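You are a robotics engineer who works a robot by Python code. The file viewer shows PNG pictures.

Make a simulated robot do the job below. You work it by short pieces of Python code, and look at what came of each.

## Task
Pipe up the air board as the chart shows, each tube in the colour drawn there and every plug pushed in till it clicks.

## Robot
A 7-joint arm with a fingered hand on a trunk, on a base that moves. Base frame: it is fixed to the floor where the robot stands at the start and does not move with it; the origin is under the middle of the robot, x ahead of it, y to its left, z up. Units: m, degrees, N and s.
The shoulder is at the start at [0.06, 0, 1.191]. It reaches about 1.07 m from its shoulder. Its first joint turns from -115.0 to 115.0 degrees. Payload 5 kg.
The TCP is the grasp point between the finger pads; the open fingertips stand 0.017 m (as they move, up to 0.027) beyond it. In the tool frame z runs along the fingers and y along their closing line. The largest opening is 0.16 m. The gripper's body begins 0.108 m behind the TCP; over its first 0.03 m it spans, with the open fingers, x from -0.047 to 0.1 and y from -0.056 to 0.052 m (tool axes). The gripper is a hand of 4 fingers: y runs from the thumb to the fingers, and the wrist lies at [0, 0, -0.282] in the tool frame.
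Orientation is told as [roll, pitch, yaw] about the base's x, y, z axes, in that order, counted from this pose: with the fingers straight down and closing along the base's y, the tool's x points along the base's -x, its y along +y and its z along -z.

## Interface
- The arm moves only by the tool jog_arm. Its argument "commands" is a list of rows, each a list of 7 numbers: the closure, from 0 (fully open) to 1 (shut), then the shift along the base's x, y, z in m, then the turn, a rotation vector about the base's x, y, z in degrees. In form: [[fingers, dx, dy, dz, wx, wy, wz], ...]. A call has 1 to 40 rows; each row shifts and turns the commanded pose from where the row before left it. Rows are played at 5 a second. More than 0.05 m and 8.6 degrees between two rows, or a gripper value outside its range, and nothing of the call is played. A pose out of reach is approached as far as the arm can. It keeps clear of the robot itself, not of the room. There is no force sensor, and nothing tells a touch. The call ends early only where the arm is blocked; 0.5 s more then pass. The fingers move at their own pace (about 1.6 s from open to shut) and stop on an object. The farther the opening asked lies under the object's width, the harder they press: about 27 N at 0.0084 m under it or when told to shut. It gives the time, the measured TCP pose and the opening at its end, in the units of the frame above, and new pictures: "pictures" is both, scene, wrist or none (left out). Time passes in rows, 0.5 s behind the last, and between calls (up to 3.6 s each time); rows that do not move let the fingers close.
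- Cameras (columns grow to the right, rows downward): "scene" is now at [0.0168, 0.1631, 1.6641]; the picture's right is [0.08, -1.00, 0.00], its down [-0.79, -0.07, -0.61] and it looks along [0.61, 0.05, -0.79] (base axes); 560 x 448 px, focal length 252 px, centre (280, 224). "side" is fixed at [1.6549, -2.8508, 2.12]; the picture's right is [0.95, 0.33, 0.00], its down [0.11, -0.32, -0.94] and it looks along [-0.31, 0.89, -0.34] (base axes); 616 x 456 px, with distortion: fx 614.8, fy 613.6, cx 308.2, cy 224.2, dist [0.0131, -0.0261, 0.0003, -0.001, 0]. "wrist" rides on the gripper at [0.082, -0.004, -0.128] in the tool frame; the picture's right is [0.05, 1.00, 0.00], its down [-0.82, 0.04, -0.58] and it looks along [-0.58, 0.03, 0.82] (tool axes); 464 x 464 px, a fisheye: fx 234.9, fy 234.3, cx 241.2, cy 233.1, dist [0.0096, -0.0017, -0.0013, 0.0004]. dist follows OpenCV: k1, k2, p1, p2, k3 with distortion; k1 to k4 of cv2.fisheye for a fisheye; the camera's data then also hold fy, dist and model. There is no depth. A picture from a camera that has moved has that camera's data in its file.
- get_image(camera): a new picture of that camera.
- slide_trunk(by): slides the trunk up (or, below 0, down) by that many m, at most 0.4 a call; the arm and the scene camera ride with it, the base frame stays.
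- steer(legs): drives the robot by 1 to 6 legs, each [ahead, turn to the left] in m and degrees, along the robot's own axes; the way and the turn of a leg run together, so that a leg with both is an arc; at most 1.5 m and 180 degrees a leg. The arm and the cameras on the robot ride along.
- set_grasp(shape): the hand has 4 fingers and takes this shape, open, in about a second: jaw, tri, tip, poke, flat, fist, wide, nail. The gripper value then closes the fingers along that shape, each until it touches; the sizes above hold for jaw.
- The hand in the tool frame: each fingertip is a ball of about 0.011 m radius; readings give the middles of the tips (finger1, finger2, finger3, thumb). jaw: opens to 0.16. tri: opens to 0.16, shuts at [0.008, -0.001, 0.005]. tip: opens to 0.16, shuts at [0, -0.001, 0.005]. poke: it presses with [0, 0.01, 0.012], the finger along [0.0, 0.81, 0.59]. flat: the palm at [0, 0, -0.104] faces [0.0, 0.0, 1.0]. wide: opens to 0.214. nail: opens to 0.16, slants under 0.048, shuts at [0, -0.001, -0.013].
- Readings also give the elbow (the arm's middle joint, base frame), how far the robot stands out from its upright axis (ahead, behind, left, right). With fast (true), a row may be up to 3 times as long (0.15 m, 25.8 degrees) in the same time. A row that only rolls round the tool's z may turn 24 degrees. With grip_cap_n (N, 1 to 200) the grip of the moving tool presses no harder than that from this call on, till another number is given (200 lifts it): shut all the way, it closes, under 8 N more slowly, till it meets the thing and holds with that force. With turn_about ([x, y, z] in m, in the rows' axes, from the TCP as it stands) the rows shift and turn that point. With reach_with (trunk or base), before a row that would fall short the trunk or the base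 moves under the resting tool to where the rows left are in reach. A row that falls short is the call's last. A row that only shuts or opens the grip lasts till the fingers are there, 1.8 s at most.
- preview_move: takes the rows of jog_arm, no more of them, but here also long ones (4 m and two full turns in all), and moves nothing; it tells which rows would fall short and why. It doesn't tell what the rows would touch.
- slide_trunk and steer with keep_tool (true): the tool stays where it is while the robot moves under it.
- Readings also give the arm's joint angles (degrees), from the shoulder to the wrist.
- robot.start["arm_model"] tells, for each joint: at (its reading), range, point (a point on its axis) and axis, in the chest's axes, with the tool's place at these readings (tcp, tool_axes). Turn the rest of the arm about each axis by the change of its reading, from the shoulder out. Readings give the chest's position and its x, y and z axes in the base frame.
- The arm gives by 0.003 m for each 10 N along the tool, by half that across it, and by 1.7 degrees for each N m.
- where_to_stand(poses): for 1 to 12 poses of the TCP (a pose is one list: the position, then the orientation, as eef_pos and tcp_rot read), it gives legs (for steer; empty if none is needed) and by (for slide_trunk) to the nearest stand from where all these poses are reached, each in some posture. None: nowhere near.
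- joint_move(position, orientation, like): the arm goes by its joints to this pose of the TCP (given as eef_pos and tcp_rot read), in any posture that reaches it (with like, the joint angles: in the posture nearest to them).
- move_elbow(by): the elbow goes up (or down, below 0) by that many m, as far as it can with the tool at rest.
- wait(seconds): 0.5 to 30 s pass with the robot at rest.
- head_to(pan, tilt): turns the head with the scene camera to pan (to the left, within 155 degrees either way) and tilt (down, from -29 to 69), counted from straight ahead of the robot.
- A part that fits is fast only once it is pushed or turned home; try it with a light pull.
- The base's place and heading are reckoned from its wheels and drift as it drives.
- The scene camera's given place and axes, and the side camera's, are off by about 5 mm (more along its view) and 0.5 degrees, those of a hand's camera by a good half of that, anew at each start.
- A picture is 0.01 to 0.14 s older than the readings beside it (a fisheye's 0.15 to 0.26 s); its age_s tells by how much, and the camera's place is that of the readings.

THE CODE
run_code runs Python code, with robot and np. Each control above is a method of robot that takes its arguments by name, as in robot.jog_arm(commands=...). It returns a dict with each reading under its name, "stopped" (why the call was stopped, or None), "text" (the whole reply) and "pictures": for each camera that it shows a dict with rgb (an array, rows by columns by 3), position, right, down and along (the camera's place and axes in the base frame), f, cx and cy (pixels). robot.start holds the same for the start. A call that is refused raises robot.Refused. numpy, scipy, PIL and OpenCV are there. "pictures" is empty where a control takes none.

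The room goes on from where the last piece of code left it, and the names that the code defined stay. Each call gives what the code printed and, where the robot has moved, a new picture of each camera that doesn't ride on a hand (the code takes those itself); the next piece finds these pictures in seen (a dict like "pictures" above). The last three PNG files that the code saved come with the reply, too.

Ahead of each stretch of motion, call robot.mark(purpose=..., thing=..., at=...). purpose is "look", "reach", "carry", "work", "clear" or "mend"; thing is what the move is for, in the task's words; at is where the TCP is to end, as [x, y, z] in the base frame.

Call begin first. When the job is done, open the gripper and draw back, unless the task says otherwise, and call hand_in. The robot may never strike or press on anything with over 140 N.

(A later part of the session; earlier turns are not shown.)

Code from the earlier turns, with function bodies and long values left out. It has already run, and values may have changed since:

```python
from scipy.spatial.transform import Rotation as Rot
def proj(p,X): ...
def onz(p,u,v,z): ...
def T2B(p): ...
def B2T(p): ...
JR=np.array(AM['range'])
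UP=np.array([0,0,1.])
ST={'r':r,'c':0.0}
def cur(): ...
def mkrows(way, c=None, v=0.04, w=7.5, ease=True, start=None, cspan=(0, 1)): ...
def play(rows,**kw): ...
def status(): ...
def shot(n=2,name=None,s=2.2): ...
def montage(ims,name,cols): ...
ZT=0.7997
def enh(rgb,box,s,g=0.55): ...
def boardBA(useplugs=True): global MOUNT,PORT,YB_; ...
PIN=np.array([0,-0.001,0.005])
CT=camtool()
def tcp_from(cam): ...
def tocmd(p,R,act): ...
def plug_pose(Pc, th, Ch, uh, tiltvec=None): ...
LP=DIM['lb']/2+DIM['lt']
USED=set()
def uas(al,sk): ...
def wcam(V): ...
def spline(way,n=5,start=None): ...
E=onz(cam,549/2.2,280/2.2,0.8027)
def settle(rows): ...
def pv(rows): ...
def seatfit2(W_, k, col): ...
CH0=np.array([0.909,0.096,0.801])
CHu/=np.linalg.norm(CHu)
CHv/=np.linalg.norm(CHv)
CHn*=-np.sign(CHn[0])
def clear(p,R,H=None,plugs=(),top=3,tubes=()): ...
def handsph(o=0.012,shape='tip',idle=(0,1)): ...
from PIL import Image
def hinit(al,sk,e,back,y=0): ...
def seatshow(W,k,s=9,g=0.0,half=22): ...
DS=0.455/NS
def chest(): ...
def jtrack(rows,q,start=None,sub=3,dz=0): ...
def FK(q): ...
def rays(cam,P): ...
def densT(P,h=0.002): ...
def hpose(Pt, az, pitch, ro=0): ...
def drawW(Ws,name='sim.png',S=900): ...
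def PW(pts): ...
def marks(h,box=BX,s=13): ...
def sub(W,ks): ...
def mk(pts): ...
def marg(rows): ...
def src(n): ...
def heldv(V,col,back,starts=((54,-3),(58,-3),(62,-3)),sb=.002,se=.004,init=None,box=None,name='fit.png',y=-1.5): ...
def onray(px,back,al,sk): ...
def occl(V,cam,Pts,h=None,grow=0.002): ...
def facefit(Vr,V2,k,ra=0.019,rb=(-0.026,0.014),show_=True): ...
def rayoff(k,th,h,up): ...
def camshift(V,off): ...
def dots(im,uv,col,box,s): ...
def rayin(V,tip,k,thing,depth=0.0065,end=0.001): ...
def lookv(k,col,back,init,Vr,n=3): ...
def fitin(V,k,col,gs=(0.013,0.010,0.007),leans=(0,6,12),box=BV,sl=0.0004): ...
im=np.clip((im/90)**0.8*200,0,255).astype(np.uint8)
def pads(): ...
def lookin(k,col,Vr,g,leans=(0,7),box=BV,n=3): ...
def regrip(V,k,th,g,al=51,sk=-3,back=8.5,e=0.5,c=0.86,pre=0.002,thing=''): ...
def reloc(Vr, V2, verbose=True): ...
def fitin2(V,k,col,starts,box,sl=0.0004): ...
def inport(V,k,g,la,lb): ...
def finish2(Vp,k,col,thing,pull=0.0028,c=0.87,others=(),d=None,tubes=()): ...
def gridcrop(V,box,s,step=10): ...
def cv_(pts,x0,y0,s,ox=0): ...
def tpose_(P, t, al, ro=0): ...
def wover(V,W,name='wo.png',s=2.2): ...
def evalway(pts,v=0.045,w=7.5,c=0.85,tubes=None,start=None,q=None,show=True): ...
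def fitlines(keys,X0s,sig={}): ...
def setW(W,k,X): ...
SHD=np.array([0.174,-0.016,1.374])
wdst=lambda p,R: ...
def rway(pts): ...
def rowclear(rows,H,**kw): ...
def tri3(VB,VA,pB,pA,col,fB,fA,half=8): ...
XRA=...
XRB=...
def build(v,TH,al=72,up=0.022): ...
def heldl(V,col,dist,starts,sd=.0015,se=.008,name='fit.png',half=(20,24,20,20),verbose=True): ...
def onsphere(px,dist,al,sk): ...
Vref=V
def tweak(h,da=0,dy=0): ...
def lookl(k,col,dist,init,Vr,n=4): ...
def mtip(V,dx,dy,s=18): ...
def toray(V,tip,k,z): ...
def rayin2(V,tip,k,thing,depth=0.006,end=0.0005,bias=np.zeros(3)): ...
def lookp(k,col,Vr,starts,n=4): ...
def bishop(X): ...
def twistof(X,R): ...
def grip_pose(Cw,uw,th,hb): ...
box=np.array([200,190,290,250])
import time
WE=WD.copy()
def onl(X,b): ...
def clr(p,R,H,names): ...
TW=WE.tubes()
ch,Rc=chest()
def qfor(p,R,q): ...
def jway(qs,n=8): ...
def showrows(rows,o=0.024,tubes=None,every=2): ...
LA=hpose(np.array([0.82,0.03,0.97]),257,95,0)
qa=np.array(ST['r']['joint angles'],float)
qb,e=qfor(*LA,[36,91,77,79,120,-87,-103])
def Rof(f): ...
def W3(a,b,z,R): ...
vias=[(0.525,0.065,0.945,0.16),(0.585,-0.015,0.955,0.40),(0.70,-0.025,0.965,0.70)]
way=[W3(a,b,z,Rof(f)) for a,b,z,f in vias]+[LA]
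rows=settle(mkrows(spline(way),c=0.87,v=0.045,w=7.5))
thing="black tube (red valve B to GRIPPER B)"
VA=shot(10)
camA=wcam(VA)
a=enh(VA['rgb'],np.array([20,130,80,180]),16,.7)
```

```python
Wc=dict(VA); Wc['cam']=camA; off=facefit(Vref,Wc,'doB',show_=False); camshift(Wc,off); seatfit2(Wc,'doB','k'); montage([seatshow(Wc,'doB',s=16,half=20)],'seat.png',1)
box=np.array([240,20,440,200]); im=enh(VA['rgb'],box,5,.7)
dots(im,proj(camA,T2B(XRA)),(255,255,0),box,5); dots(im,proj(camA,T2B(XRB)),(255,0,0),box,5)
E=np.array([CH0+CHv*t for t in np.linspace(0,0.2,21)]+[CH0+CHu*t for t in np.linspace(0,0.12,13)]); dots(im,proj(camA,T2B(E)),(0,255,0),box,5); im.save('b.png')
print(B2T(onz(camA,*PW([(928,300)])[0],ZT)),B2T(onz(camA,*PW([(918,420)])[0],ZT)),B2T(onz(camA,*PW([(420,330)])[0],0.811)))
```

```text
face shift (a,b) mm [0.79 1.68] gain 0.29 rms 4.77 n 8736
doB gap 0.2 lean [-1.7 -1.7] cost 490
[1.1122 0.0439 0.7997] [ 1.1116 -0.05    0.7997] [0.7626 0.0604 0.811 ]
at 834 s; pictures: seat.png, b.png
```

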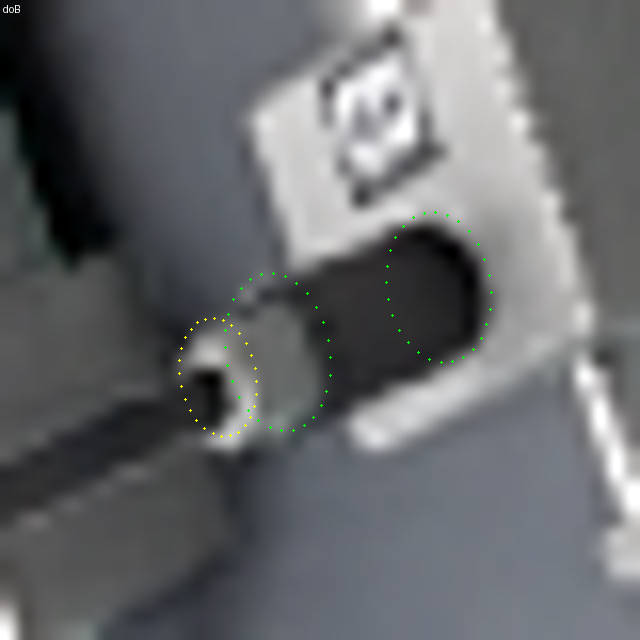

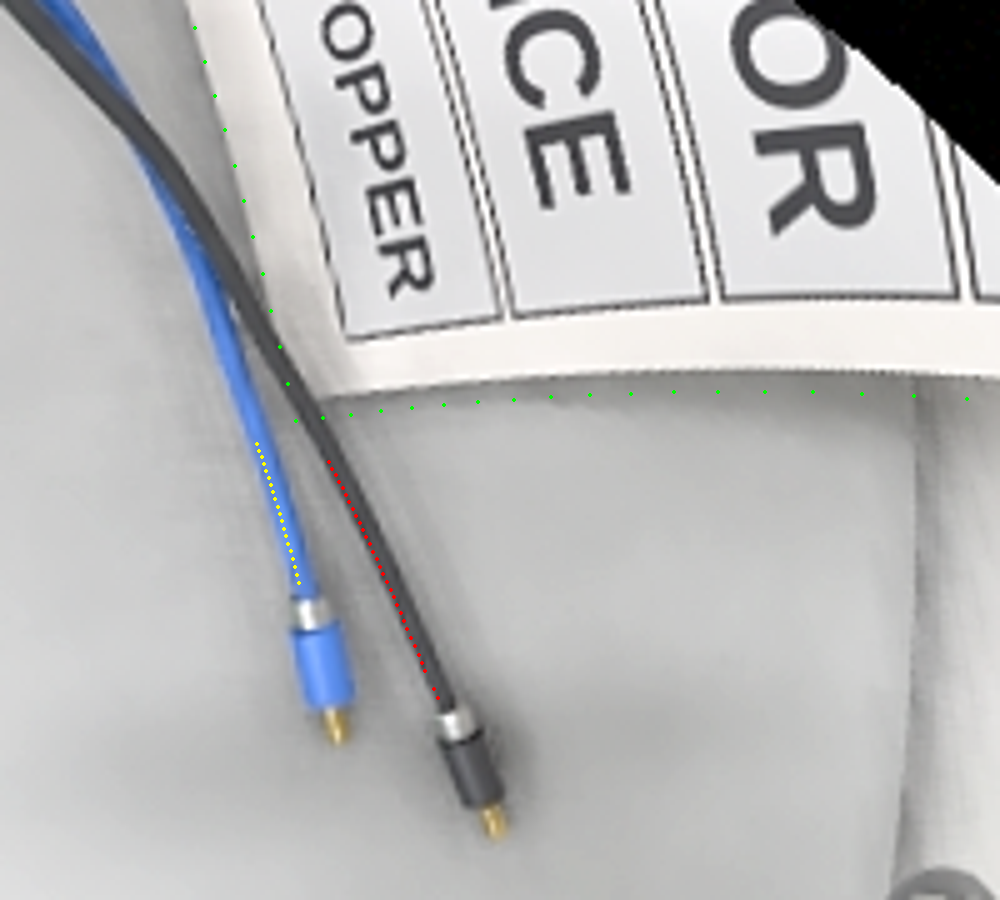

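```python
p,R=ST['cmd']; print(clear(p-UP*0.10,R,handsph(0.024),top=2,plugs=USED,tubes=TW))
def trunk(by):
    global SHD,ch,Rc
    r=robot.slide_trunk(by=by); ST['r']=r; ST['cmd']=(ST['cmd'][0]+UP*by,ST['cmd'][1]); SHD=SHD+UP*by; ch,Rc=chest(); print(r['stopped'],r['chest position']); status()
trunk(-0.10); robot.get_image(camera='wrist'); VA2=shot(4,'w.png'); print(wdst(*ST['cmd']))
```

```text
[(51.8, 'RB', 'f10'), (53.6, 'chart', 'f10')]
None [0.1108, 0.0313, 1.2681]
t 835.8 tcp [0.7492 0.3479 0.8764] T [0.8256 0.0275 0.8764] rot [0.1, 5.0, -80.2] open 0.0211 | meas-cmd mm [5.  0.1 1.4] deg [ 0.02 -0.1  -0.21] q [36.4, 88.3, 72.4, 78.7, 121.7, -81.7, -103.2]
0.6524823018466982
at 836 s; pictures: scene, side, w.png
```

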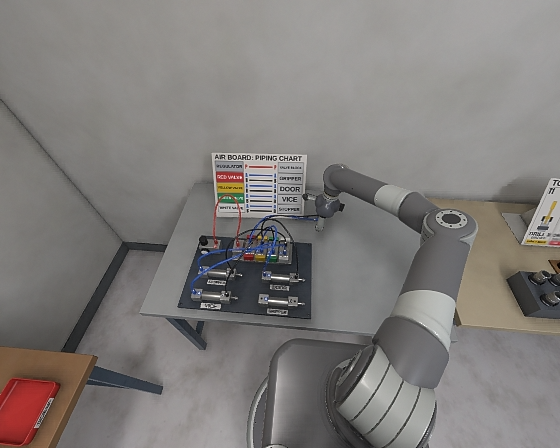

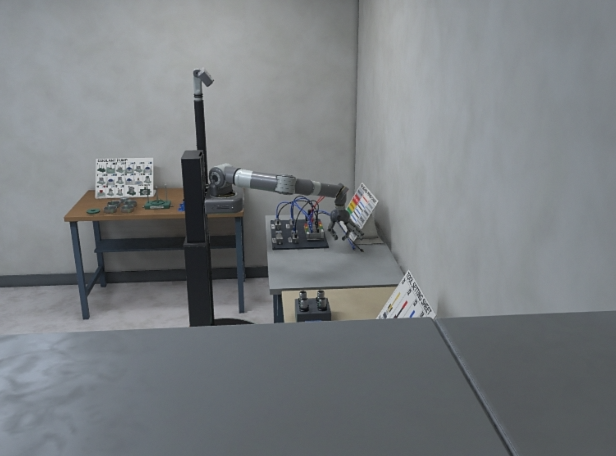

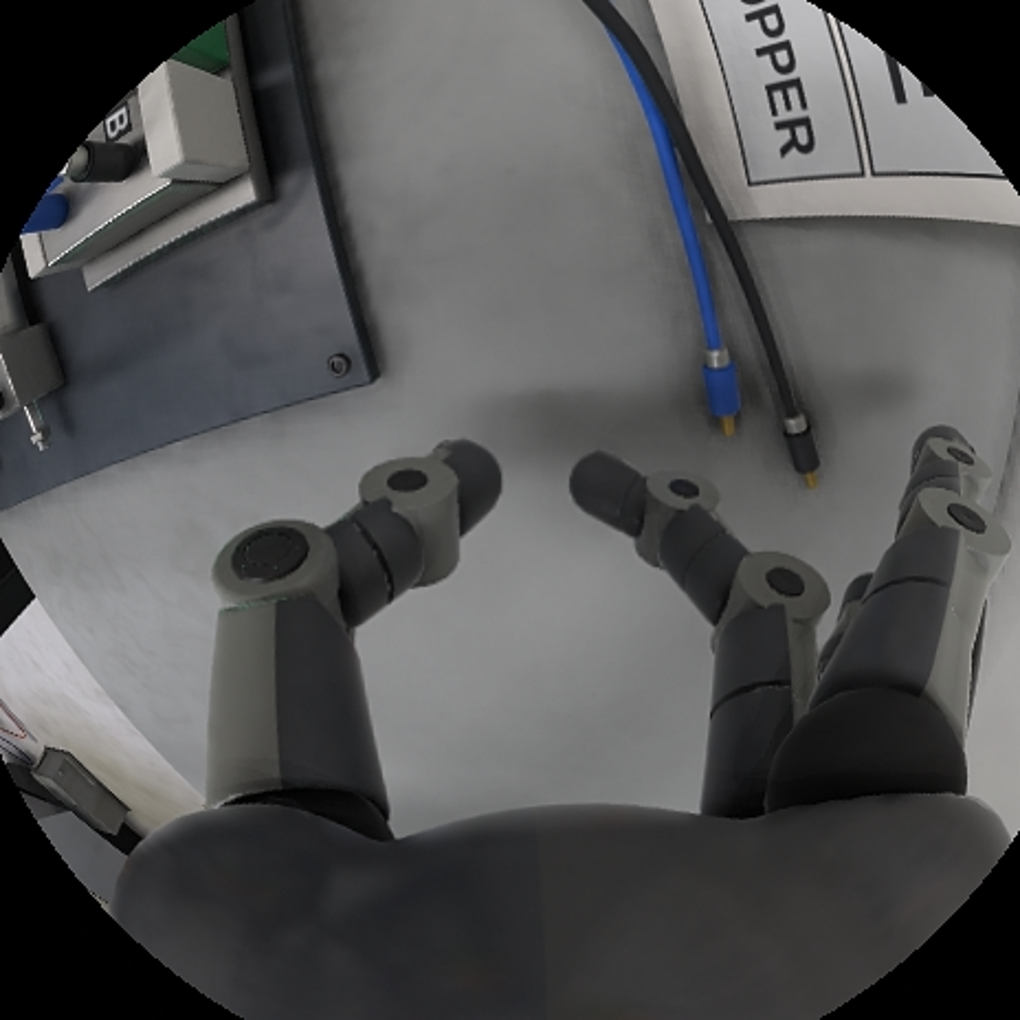

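```python
camA2=wcam(VA2)
def onchart(cam,uv):
    r=B2T(rays(cam,np.array(PW([uv])))[0]); o_=B2T(cam['position']); t=((CH0-o_)@CHn)/(r@CHn); P=o_+t*r; return np.round([(P-CH0)@CHu,(P-CH0)@CHv],4)
print([onchart(camA2,uv) for uv in [(740,221),(850,219),(950,222),(1010,226)]],[onchart(camA,uv) for uv in [(680,217),(800,209),(900,208),(1010,213)]])
def tri_(cA,a,cB,b):
    rA,rB=rays(cA,np.array(PW([a])))[0],rays(cB,np.array(PW([b])))[0]; t=np.linalg.lstsq(np.stack([rA,-rB],1),cB['position']-cA['position'],rcond=None)[0]; return B2T(cA['position']+rA*t[0]),np.linalg.norm(cA['position']+rA*t[0]-cB['position']-rB*t[1])*1e3
print(tri_(camA,(681,193),camA2,(750,184)),tri_(camA,(747,184),camA2,(863,175)))
print('plate corner',B2T(onz(camA2,*PW([(370,381)])[0],0.811)))
for az,pit in ((-100,96),(-103,94),(-100,94),(-97,97)):
    P=np.array([0.9195,0.066,ZT+0.0178]); print(az,pit,clr(*hpose(P,az,pit,0),handsph(0.018),('chart','table')),wdst(*hpose(P,az,pit,0)))
```

```text
[array([0.0006, 0.0147]), array([-0.0003,  0.0621]), array([-0.0002,  0.0973]), array([0.0003, 0.1165])] [array([0.0052, 0.0198]), array([0.0037, 0.0978]), array([0.0035, 0.1473]), array([0.0043, 0.194 ])]
(array([0.9222, 0.1159, 0.8135]), np.float64(4.173286034790702)) (array([0.9428, 0.1166, 0.8598]), np.float64(3.7992648388725927))
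plate corner [0.7622 0.0573 0.811 ]
-100 96 [(1.4, 'table', 'thn'), (5.0, 'chart', 'f1k2')] 0.7625538704495302
-103 94 [(1.5, 'table', 'thn'), (6.4, 'chart', 'f1k2')] 0.7637838414426259
-100 94 [(1.5, 'table', 'thn'), (2.7, 'chart', 'f1k2')] 0.7647789566722794
-97 97 [(1.3, 'table', 'thn'), (2.6, 'chart', 'f1k2')] 0.7632756168897521
at 836 s; pictures: none, as the robot has not moved
```

```python
HB=hpose(np.array([0.915,0.064,0.848]),-105,95,0)
rows=settle(mkrows([HB],v=0.03,w=5)); print(rowclear(rows,handsph(0.022),tubes=[('RB',T2B(XRB)),('RA',T2B(XRA))]),pv(rows))
play(rows); status(); robot.get_image(camera='wrist'); VB=shot(5,'w.png')
```

```text
[(44.2, 'RB', 'f10'), (33.7, 'chart', 'f1k1'), (25.8, 'chart', 'f1k1'), (14.8, 'chart', 'f1k2'), (11.5, 'chart', 'f1k2'), (11.5, 'chart', 'f1k2')] every row is in reach
t 837.1 tcp [0.8207 0.4158 0.8541] T [0.9179 0.0621 0.8541] rot [-0.1, 4.9, -81.9] open 0.0211 | meas-cmd mm [ 2.4 -0.3  1.1] deg [-0.11  0.08  0.11] q [17.6, 94.8, 74.7, 44.2, 126.9, -86.6, -114.7]
at 837 s; pictures: scene, side, w.png
```

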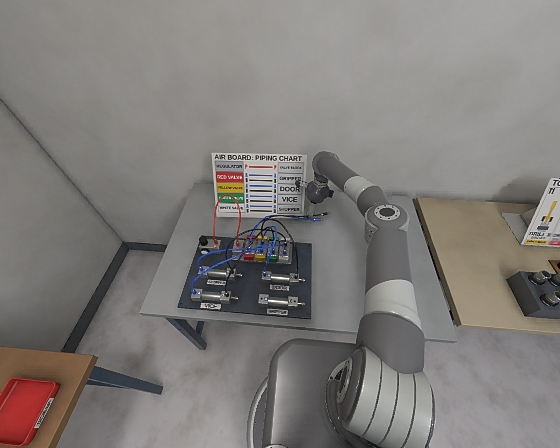

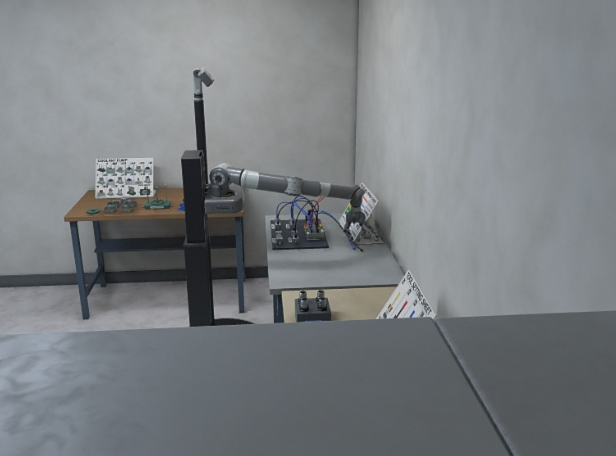

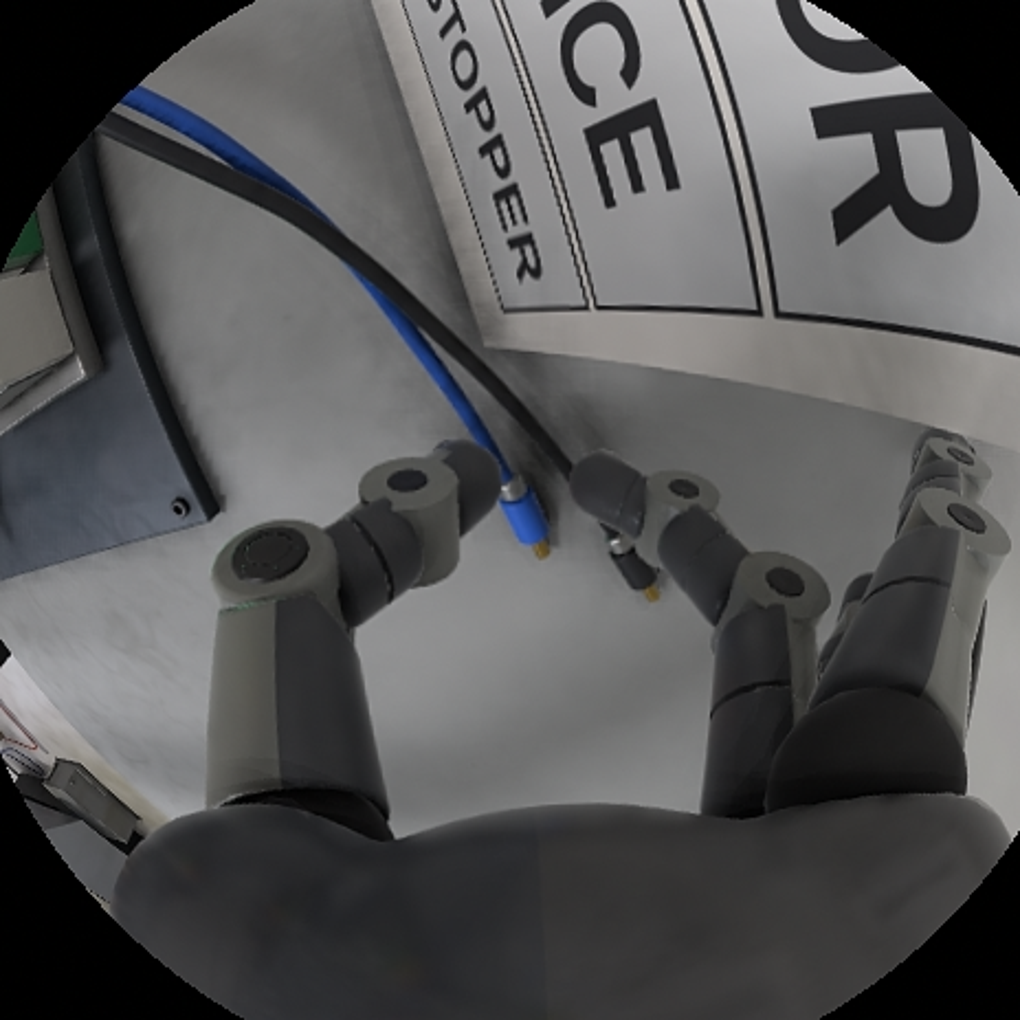

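```python
camB=wcam(VB)
X2B,FB=tri3(VB,VA2,[(400,300),(450,342),(500,388),(560,455)],[(690,155),(725,230),(755,295),(790,405)],'k',(633,570),(803,452))
X2A,FA=tri3(VB,VA2,[(410,335),(440,375),(470,415),(485,440)],[(670,160),(690,240),(703,290),(713,340)],'b',(526,520),(722,390))
print([onchart(camB,uv) for uv in [(488,346),(600,360),(800,395),(1000,446)]])
print(tri_(camB,(503,310),camA2,(750,184)),tri_(camB,(589,308),camA2,(863,175)),tri_(camB,(180,507),camA2,(338,364)))
p,R=tcp_from(camB); print('PIN',B2T(p+R@PIN), 'tips',np.round(B2T(p+VB['tips']@R.T),4))
```

```text
body centre [ 0.9473 -0.0098  0.806 ] miss 0.3
  behind ferrule 51 [0.9236 0.0552 0.8108] h 11.1
  behind ferrule 59 [0.9204 0.063  0.8127] h 13.0
  behind ferrule 68 [0.917  0.0704 0.8151] h 15.4
  behind ferrule 76 [0.9138 0.0775 0.8173] h 17.6
  behind ferrule 83 [0.9107 0.0843 0.8194] h 19.7
  behind ferrule 91 [0.9077 0.0908 0.8213] h 21.6
  behind ferrule 98 [0.9046 0.097  0.8236] h 23.9
  behind ferrule 105 [0.9016 0.1029 0.8263] h 26.6
  behind ferrule 112 [0.8988 0.1088 0.8285] h 28.8
  behind ferrule 118 [0.8959 0.1143 0.8308] h 31.1
body centre [0.9063 0.0254 0.8057] miss 0.6
  behind ferrule 25 [0.8989 0.0674 0.8124] h 12.7
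  behind ferrule 33 [0.8972 0.0754 0.8147] h 15.0
  behind ferrule 41 [0.8953 0.083  0.8174] h 17.7
  behind ferrule 49 [0.8935 0.0902 0.8197] h 20.0
  behind ferrule 56 [0.8917 0.0971 0.822 ] h 22.3
  behind ferrule 64 [0.89   0.1038 0.8242] h 24.5
[array([ 0.0016, -0.0031]), array([0.0012, 0.0672]), array([0.0013, 0.1263]), array([0.0017, 0.1617])]
(array([0.9177, 0.1125, 0.8227]), np.float64(1.522446250082761)) (array([0.9412, 0.1137, 0.8616]), np.float64(1.2306430367651962)) (array([0.7506, 0.0684, 0.8111]), np.float64(0.8945078769025351))
PIN [0.9177 0.063  0.849 ] tips [[1.0471 0.0585 0.8708]
 [0.9382 0.0579 0.8472]
 [1.0313 0.0001 0.8654]
 [0.8966 0.0687 0.8503]]
at 837 s; pictures: none, as the robot has not moved
```

```python
act=tcp_from(camB); P=onl(X2B,0.0712); P[2]=ZT+0.0174; print(P)
p,R=hpose(P,-106.5,96,0); print(clr(p,R,handsph(0.021),('chart','table')),B2T(p-act[0]))
pc,Rcm=tocmd(p,R,act); p0_=ST['cmd'][0]; mid=pc+UP*0.014
rows=mkrows([(mid,Rcm),(pc,Rcm)],c=0.87,v=0.012,w=3); print(len(rows),pv(rows))
play(rows+[[0.87,0,0,0,0,0,0]]); status(); robot.get_image(camera='wrist'); VC=shot(3,'w.png'); print(B2T(cur()[0]+cur()[1]@PIN),pads())
```

```text
[0.9167 0.0712 0.8171]
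[(1.0, 'table', 'thn'), (7.4, 'chart', 'f1k2')] [-0.0011  0.0081 -0.0319]
4 every row is in reach
t 838.2 tcp [0.8164 0.4228 0.8233] T [0.9167 0.0702 0.8233] rot [0.3, 6.0, -83.5] open 0.0214 | meas-cmd mm [ 2.3 -0.3  2.2] deg [-0.16 -0.05  0.11] q [17.1, 97.3, 74.0, 43.4, 124.9, -82.3, -115.0]
[0.9159 0.071  0.8183] (np.float64(42.0), [[0.0002, 0.0201, 0.0067], [0.0001, -0.0218, 0.0033]])
at 838 s; pictures: scene, side, w.png
```

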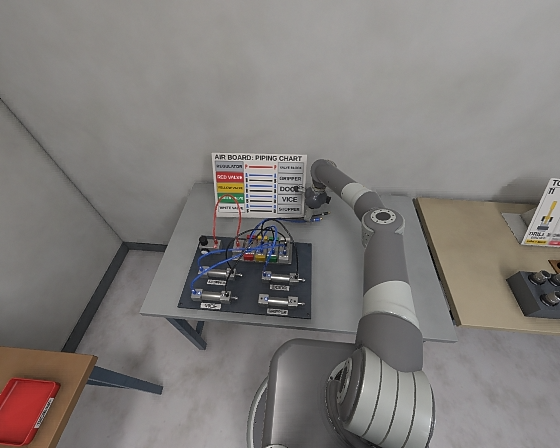

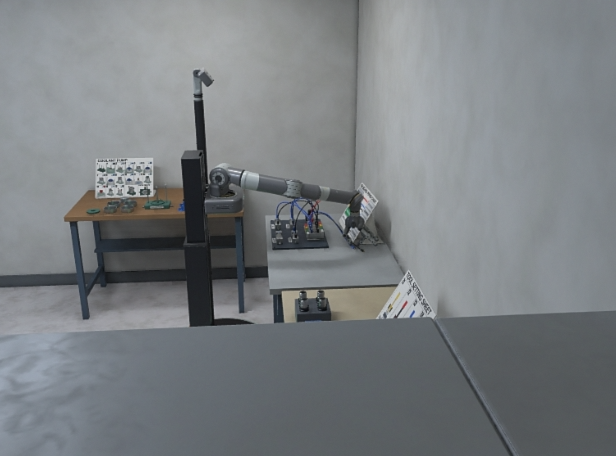

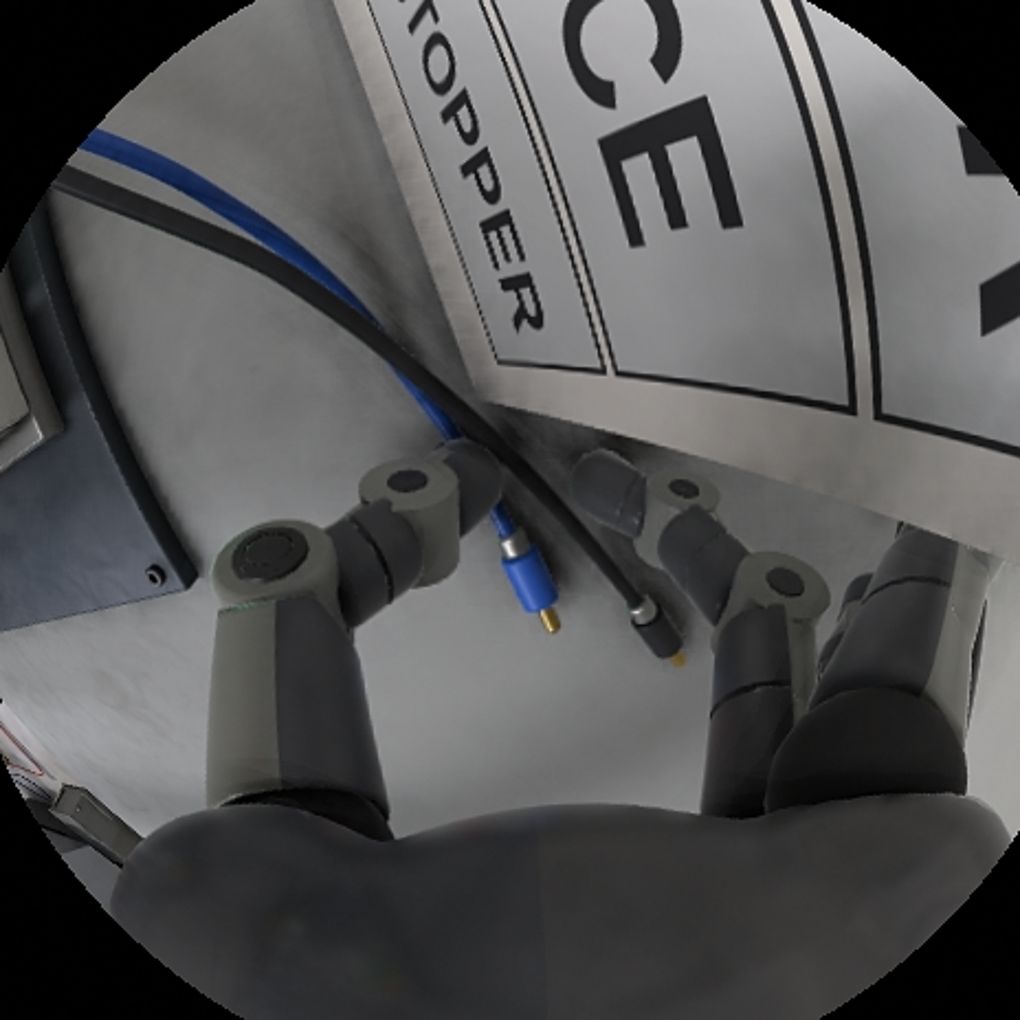

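```python
camC=wcam(VC); box=np.array([150,130,330,320]); im=enh(VC['rgb'],box,5,.55)
dots(im,proj(camC,T2B(X2B)),(255,0,0),box,5); dots(im,proj(camC,T2B(X2B-UP*0.004)),(255,255,0),box,5); dots(im,proj(camC,T2B(np.array([FB,FA]))),(0,255,0),box,5)
dots(im,proj(CT,np.array([PIN,VC['tips'][1],VC['tips'][3]])),(0,255,255),box,5); im.save('b.png')
print(VB['tips'],VC['tips'])
```

```text
[[ 0.0306  0.1251 -0.0149]
 [ 0.0002  0.0201  0.0067]
 [-0.0301  0.1249 -0.0146]
 [ 0.0002 -0.0229  0.0038]] [[ 0.0306  0.1251 -0.0149]
 [ 0.0002  0.0201  0.0067]
 [-0.0301  0.1249 -0.0146]
 [ 0.0001 -0.0218  0.0033]]
at 838 s; pictures: b.png
```

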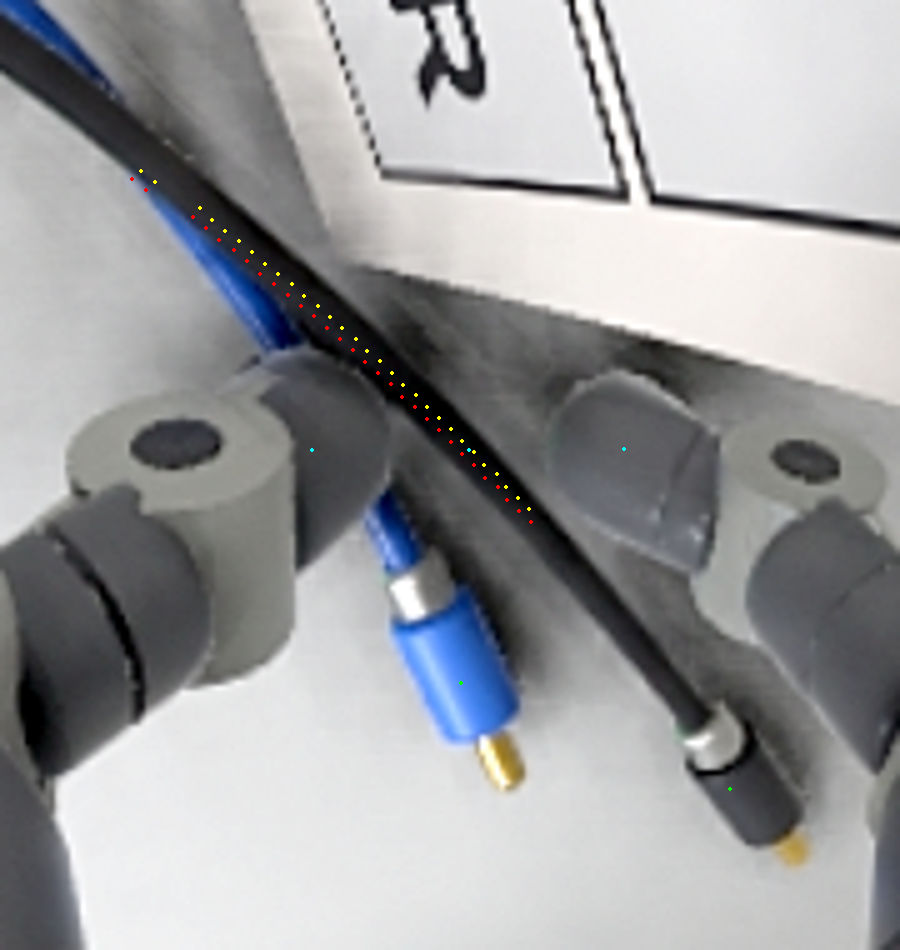

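```python
play([[1,0,0,0,0,0,0]],grip_cap_n=8); status(); print(pads()); robot.get_image(camera='wrist'); VD=shot(3,'w.png')
```

```text
t 839.4 tcp [0.8164 0.423  0.8231] T [0.9168 0.0704 0.8231] rot [0.2, 6.1, -83.4] open 0.0035 | meas-cmd mm [ 2.3 -0.1  2. ] deg [-0.07  0.06  0.22] q [17.1, 97.2, 74.1, 43.4, 125.0, -82.4, -115.0]
(np.float64(29.0), [[0.0002, 0.0108, 0.0069], [0.0003, -0.0182, 0.0053]])
at 840 s; pictures: scene, side, w.png
```

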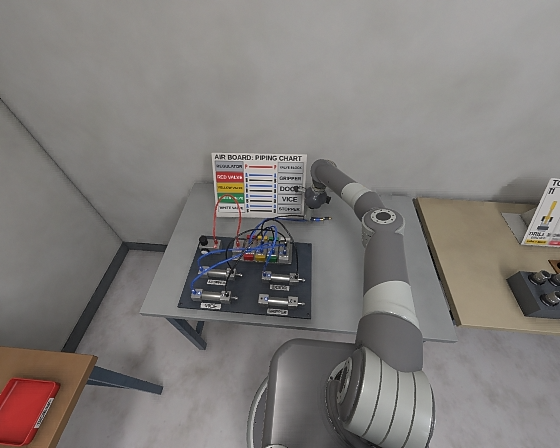

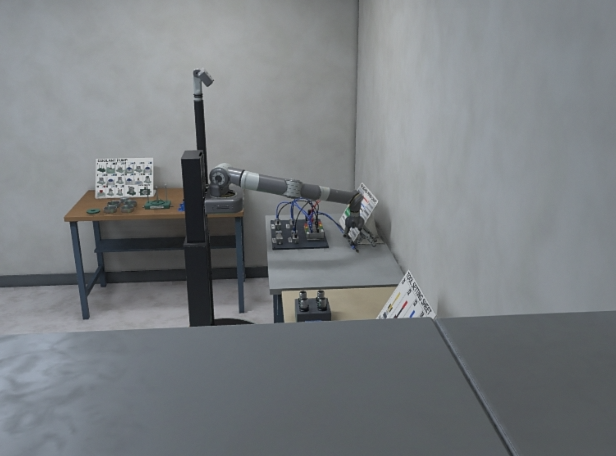

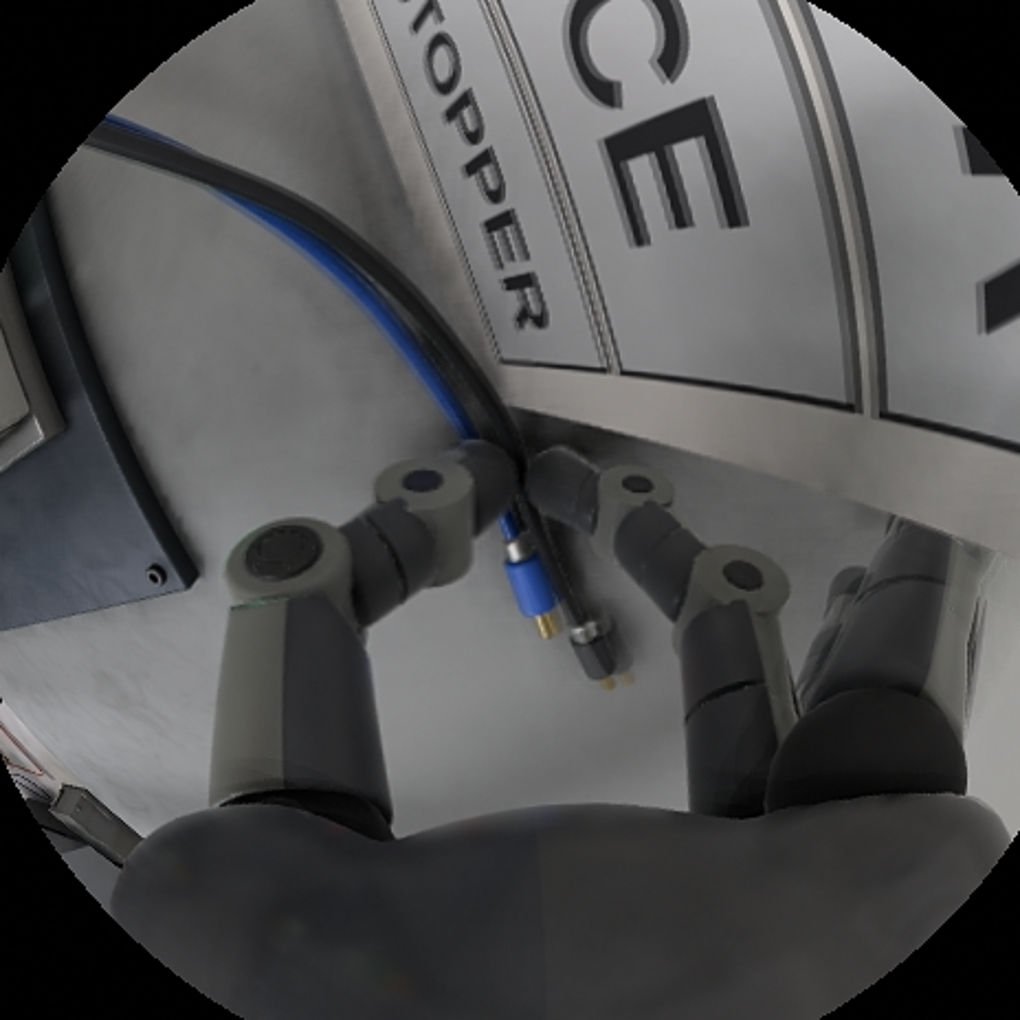

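```python
VD=shot(3,'w.png'); camD=wcam(VD)
A_=VC['rgb'].astype(float).mean(2); B_=VD['rgb'].astype(float).mean(2); Image.fromarray(np.stack([A_,B_,B_],2).clip(0,255).astype(np.uint8)).resize((1020,1020),Image.BICUBIC).save('d.png')
```

```text
at 840 s; pictures: w.png, d.png
```

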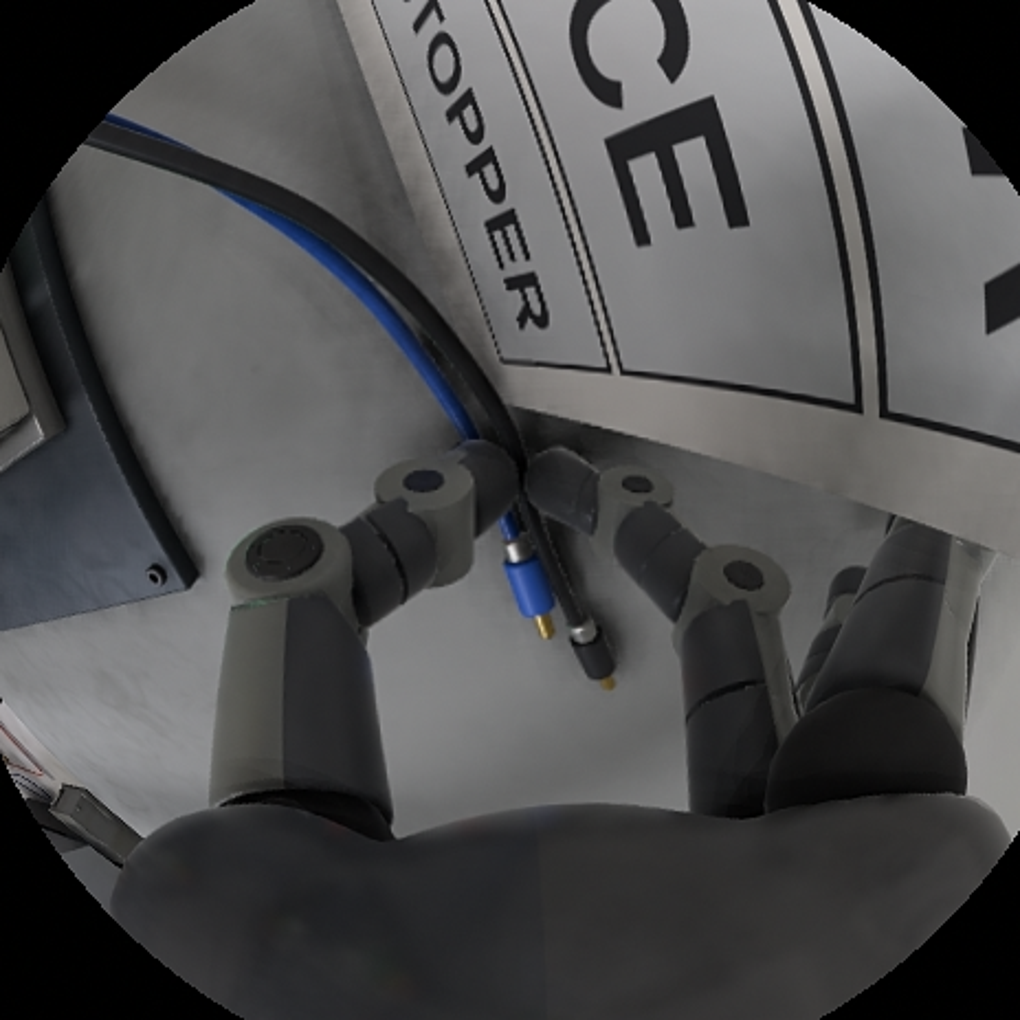

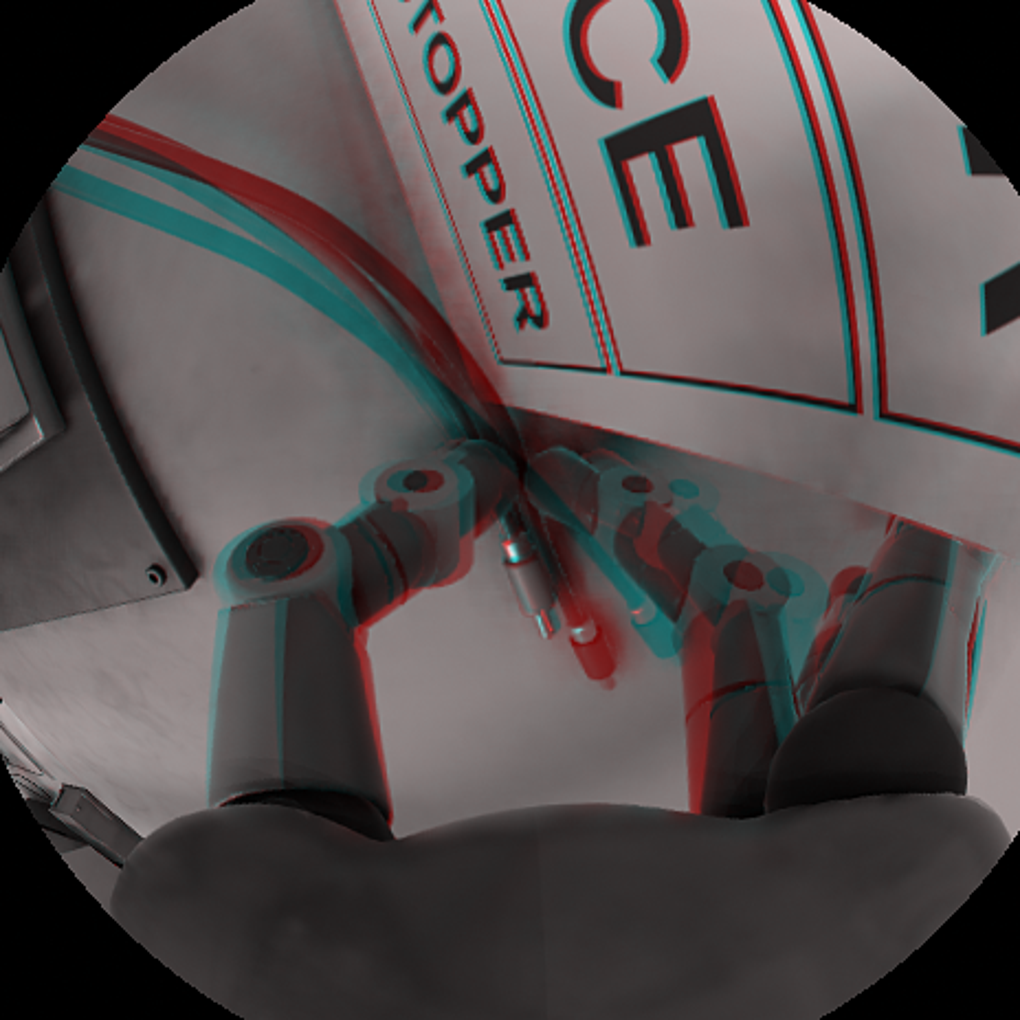

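```python
print(VD['tips']); p,R=cur(); print(np.round(B2T(p+VD['tips']@R.T),4))
SH_RB=0.455-0.069
L1=hpose(np.array([0.897,0.052,0.855]),-106.5,96,0)
start=(L1[0]+UP*0.10,L1[1]); TH=-35; BK=0.069+0.0185
h_=hinit(78,0,0,BK*1e3,0); fin=plug_pose(PORT['grB']+UP*(LP+0.03),TH,*h_); print(B2T(fin[0]))
pts=[(0.83,0.10,1.07,235,96,0),(0.73,0.17,1.165,205,100,0),(0.62,0.23,1.185,175,115,0),(0.53,0.225,1.13,153,140,0),(0.485,0.165,1.04,146,160,0)]
SHD_=SHD+UP*0.10
def jt2(rows,q,start,dz): return jtrack(rows,q,start=start,dz=dz)
qs,e=qfor(*L1,ST['r']['joint angles']); print(qs)
def evalc(pts,fin,start,qs,dz=0.10,v=0.035,w=7):
    rows=settle(mkrows(spline(mk(pts)+[fin],start=start),c=1,v=v,w=w,start=start)); tr=jtrack(rows,qs,start=start,dz=dz); p,R=start; Q=np.array([x for x,_,_ in tr])
    for i,row in enumerate(rows):
        p=p+row[1:4]; R=Rot.from_rotvec(np.radians(row[4:7])).as_matrix()@R; z=B2T(R[:,2])
        if i%2==0 or i==len(rows)-1: print(i,np.round(B2T(p),3),'tilt %.0f to %.0f'%(np.degrees(np.arccos(-z[2])),np.degrees(np.arctan2(z[1],z[0]))),'root %.3f'%np.linalg.norm(B2T(p)-[0.71,0.315,0.886]),'wd %.2f'%wdst(p-UP*dz,R),np.round(Q[i]).astype(int).tolist(),'el',np.round(tr[i][2]+UP*dz,2))
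    print('rows',len(rows),'margin',np.round(np.minimum(Q-JR[:,0],JR[:,1]-Q).min(0)).astype(int).tolist(),'err %.4f'%max(e for _,e,_ in tr),'maxstep %.0f'%np.abs(np.diff(Q,axis=0)).max()); return rows
rows=evalc(pts,fin,start,qs)
```

```text
[[ 0.0306  0.1251 -0.0149]
 [ 0.0002  0.0108  0.0069]
 [-0.0301  0.1249 -0.0146]
 [ 0.0003 -0.0182  0.0053]]
[[1.0449 0.0627 0.8416]
 [0.9274 0.0682 0.8163]
 [1.0276 0.0049 0.8349]
 [0.8996 0.0763 0.8178]]
[0.4741 0.1186 0.9901]
[  24.0522   92.9043   73.6007   55.129   125.588   -83.6891 -110.0973]
0 [0.89  0.057 0.975] tilt 6 to 71 root 0.327 wd 0.72 [25, 91, 73, 59, 126, -84, -105] el [ 0.54 -0.15  1.35]
2 [0.859 0.079 1.032] tilt 6 to 63 root 0.315 wd 0.68 [29, 83, 72, 72, 129, -83, -89] el [ 0.53 -0.17  1.4 ]
4 [0.823 0.105 1.085] tilt 6 to 53 root 0.311 wd 0.64 [31, 75, 72, 83, 132, -81, -72] el [ 0.52 -0.17  1.46]
6 [0.781 0.134 1.132] tilt 7 to 41 root 0.313 wd 0.60 [32, 66, 72, 93, 134, -78, -54] el [ 0.5  -0.17  1.51]
8 [0.735 0.165 1.166] tilt 10 to 27 root 0.319 wd 0.55 [32, 57, 73, 103, 134, -71, -35] el [ 0.47 -0.16  1.57]
10 [0.688 0.194 1.186] tilt 14 to 13 root 0.324 wd 0.50 [31, 47, 72, 113, 131, -63, -14] el [ 0.44 -0.13  1.62]
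12 [0.642 0.219 1.192] tilt 21 to 1 root 0.327 wd 0.44 [25, 36, 69, 123, 125, -56, 11] el [ 0.4  -0.08  1.67]
14 [0.599 0.235 1.186] tilt 29 to -10 root 0.329 wd 0.40 [11, 28, 62, 129, 117, -57, 41] el [ 0.38 -0.02  1.7 ]
16 [0.561 0.238 1.167] tilt 39 to -20 root 0.328 wd 0.38 [-8, 30, 52, 133, 115, -71, 71] el [0.38 0.05 1.69]
18 [0.526 0.225 1.132] tilt 50 to -27 root 0.320 wd 0.38 [-28, 39, 40, 134, 119, -88, 100] el [0.4  0.13 1.65]
20 [0.495 0.195 1.08 ] tilt 63 to -32 root 0.314 wd 0.40 [-45, 52, 27, 131, 125, -100, 123] el [0.39 0.23 1.58]
22 [0.478 0.154 1.027] tilt 72 to -34 root 0.316 wd 0.42 [-56, 66, 17, 127, 129, -105, 137] el [0.37 0.3  1.49]
24 [0.474 0.119 0.99 ] tilt 78 to -35 root 0.324 wd 0.44 [-60, 76, 12, 124, 130, -105, 144] el [0.36 0.32 1.43]
25 [0.474 0.119 0.99 ] tilt 78 to -35 root 0.324 wd 0.44 [-60, 76, 12, 124, 130, -105, 144] el [0.36 0.32 1.43]
rows 26 margin [52, 46, 74, 13, 29, 59, 28] err 0.0001 maxstep 16
at 840 s; pictures: none, as the robot has not moved
```

```python
t0=time.time()
Wq=sub(WE,['RB','RA','YA','YB','GB','WB'])
pre=mkrows([L1],c=1,v=0.02)+[[1,0,0,0.025,0,0,0]]*4
def simr(W,k,rows,sh,al,start,every=3,kk=0.15,snap=()):
    W=W.copy(); p,R=start; ut=uas(al,0); prev=(B2T(p+R@PIN),B2T(R@ut)); S=[]
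    for i,row in enumerate(rows):
        p=p+row[1:4]; R=Rot.from_rotvec(np.radians(row[4:7])).as_matrix()@R; nx=(B2T(p+R@PIN),B2T(R@ut)); W.move(k,sh,[prev,nx],kk=kk,visc=1.0,h=0.014,it=70,mut=0.5); prev=nx; X=W.X(k)
        if i in snap: S.append(W.copy())
        if i%every==0 or i==len(rows)-1:
            own=[('own',T2B(densT(X[:max(2,int((sh-0.05)/DS))],0.005)))]
            print(i,np.round(nx[0],3),'tip',np.round(X[-1],3),{k_:np.round(W.X(k_)[-1],2).tolist() for k_ in W.T if W.hold[k_] is None},clear(p,R,handsph(0.004),top=1,plugs=USED,tubes=own+W.tubes(skip=(k,))))
    return W,S
Wf,S=simr(Wq,'RB',pre+rows,SH_RB,80,ST['cmd'],snap=(14,22)); print(time.time()-t0); drawW(S+[Wf])
```

```text
0 [0.911 0.069 0.823] tip [ 0.95  -0.018  0.805] {'RA': [0.89, 0.02, 0.8]} [(-4.1, 'RA', 'th0')]
3 [0.897 0.052 0.855] tip [ 0.891 -0.046  0.801] {'RA': [0.89, 0.02, 0.8]} [(23.9, 'RA', 'thn')]
6 [0.897 0.052 0.93 ] tip [ 0.88  -0.039  0.866] {'RA': [0.89, 0.02, 0.8]} [(31.6, 'chart', 'f1k1')]
9 [0.874 0.068 0.999] tip [ 0.848 -0.022  0.938] {'RA': [0.89, 0.02, 0.8]} [(49.0, 'chart', 'f10')]
12 [0.822 0.106 1.08 ] tip [0.774 0.023 1.021] {'RA': [0.89, 0.02, 0.8]} [(66.6, 'own', 'thk1')]
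15 [0.758 0.151 1.146] tip [0.685 0.087 1.089] {'RA': [0.89, 0.02, 0.8]} [(66.5, 'own', 'th0')]
18 [0.689 0.196 1.182] tip [0.6   0.162 1.123] {'RA': [0.89, 0.02, 0.8]} [(65.2, 'own', 'thn')]
21 [0.622 0.229 1.185] tip [0.534 0.225 1.116] {'RA': [0.89, 0.02, 0.8]} [(63.1, 'own', 'thn')]
24 [0.564 0.238 1.164] tip [0.49  0.254 1.08 ] {'RA': [0.89, 0.02, 0.8]} [(58.8, 'own', 'thn')]
27 [0.513 0.211 1.104] tip [0.463 0.224 1.004] {'RA': [0.9, 0.02, 0.8]} [(54.4, 'YA', 'thn')]
30 [0.482 0.153 1.026] tip [0.45  0.147 0.919] {'RA': [0.9, 0.02, 0.8]} [(55.9, 'own', 'thk1')]
33 [0.479 0.117 0.989] tip [0.454 0.098 0.883] {'RA': [0.9, 0.02, 0.8]} [(54.0, 'own', 'thk1')]
18.2497341632843
at 840 s; pictures: sim.png
```

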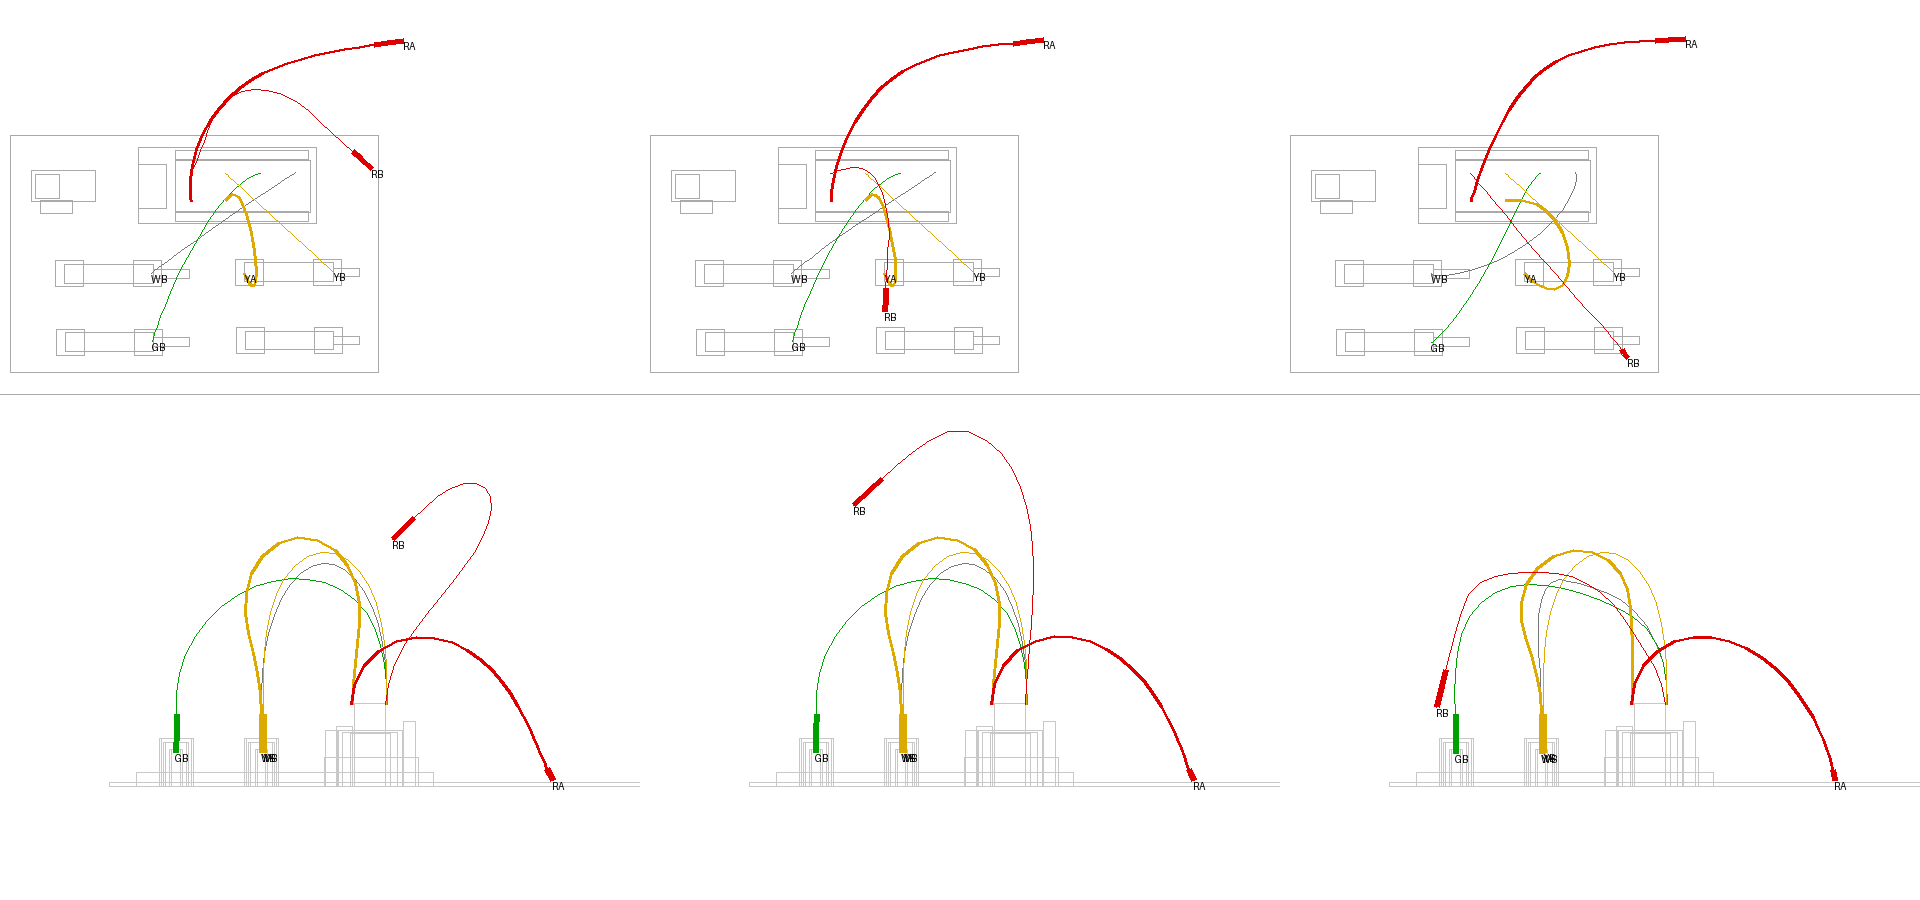

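```python
robot.mark(purpose='carry',thing=thing,at=[float(x) for x in fin[0]])
p0_,R0_=ST['cmd']
rows1=mkrows([(p0_+T2B(np.array([-0.002,-0.003,0.010])),R0_),L1],c=1,v=0.014,w=5); print(len(rows1),rowclear(rows1,handsph(0.006)))
play(rows1); status(); print(pads()); robot.get_image(camera='wrist'); VE=shot(2,'w.png')
```

```text
5 [(5.4, 'table', 'thn'), (12.3, 'chart', 'f1k2'), (17.4, 'chart', 'f1k2'), (23.3, 'chart', 'f1k2'), (26.9, 'chart', 'f1k2')]
t 841.7 tcp [0.8093 0.398  0.8616] T [0.9005 0.0501 0.8616] rot [0.2, 5.9, -83.4] open 0.0022 | meas-cmd mm [2.9 0.1 1.6] deg [-0.08 -0.21  0.08] q [23.8, 92.7, 73.4, 54.9, 125.7, -83.5, -110.3]
(np.float64(24.1), [[0.0005, 0.007, 0.0065], [-0.0001, -0.017, 0.004]])
at 842 s; pictures: scene, side, w.png
```

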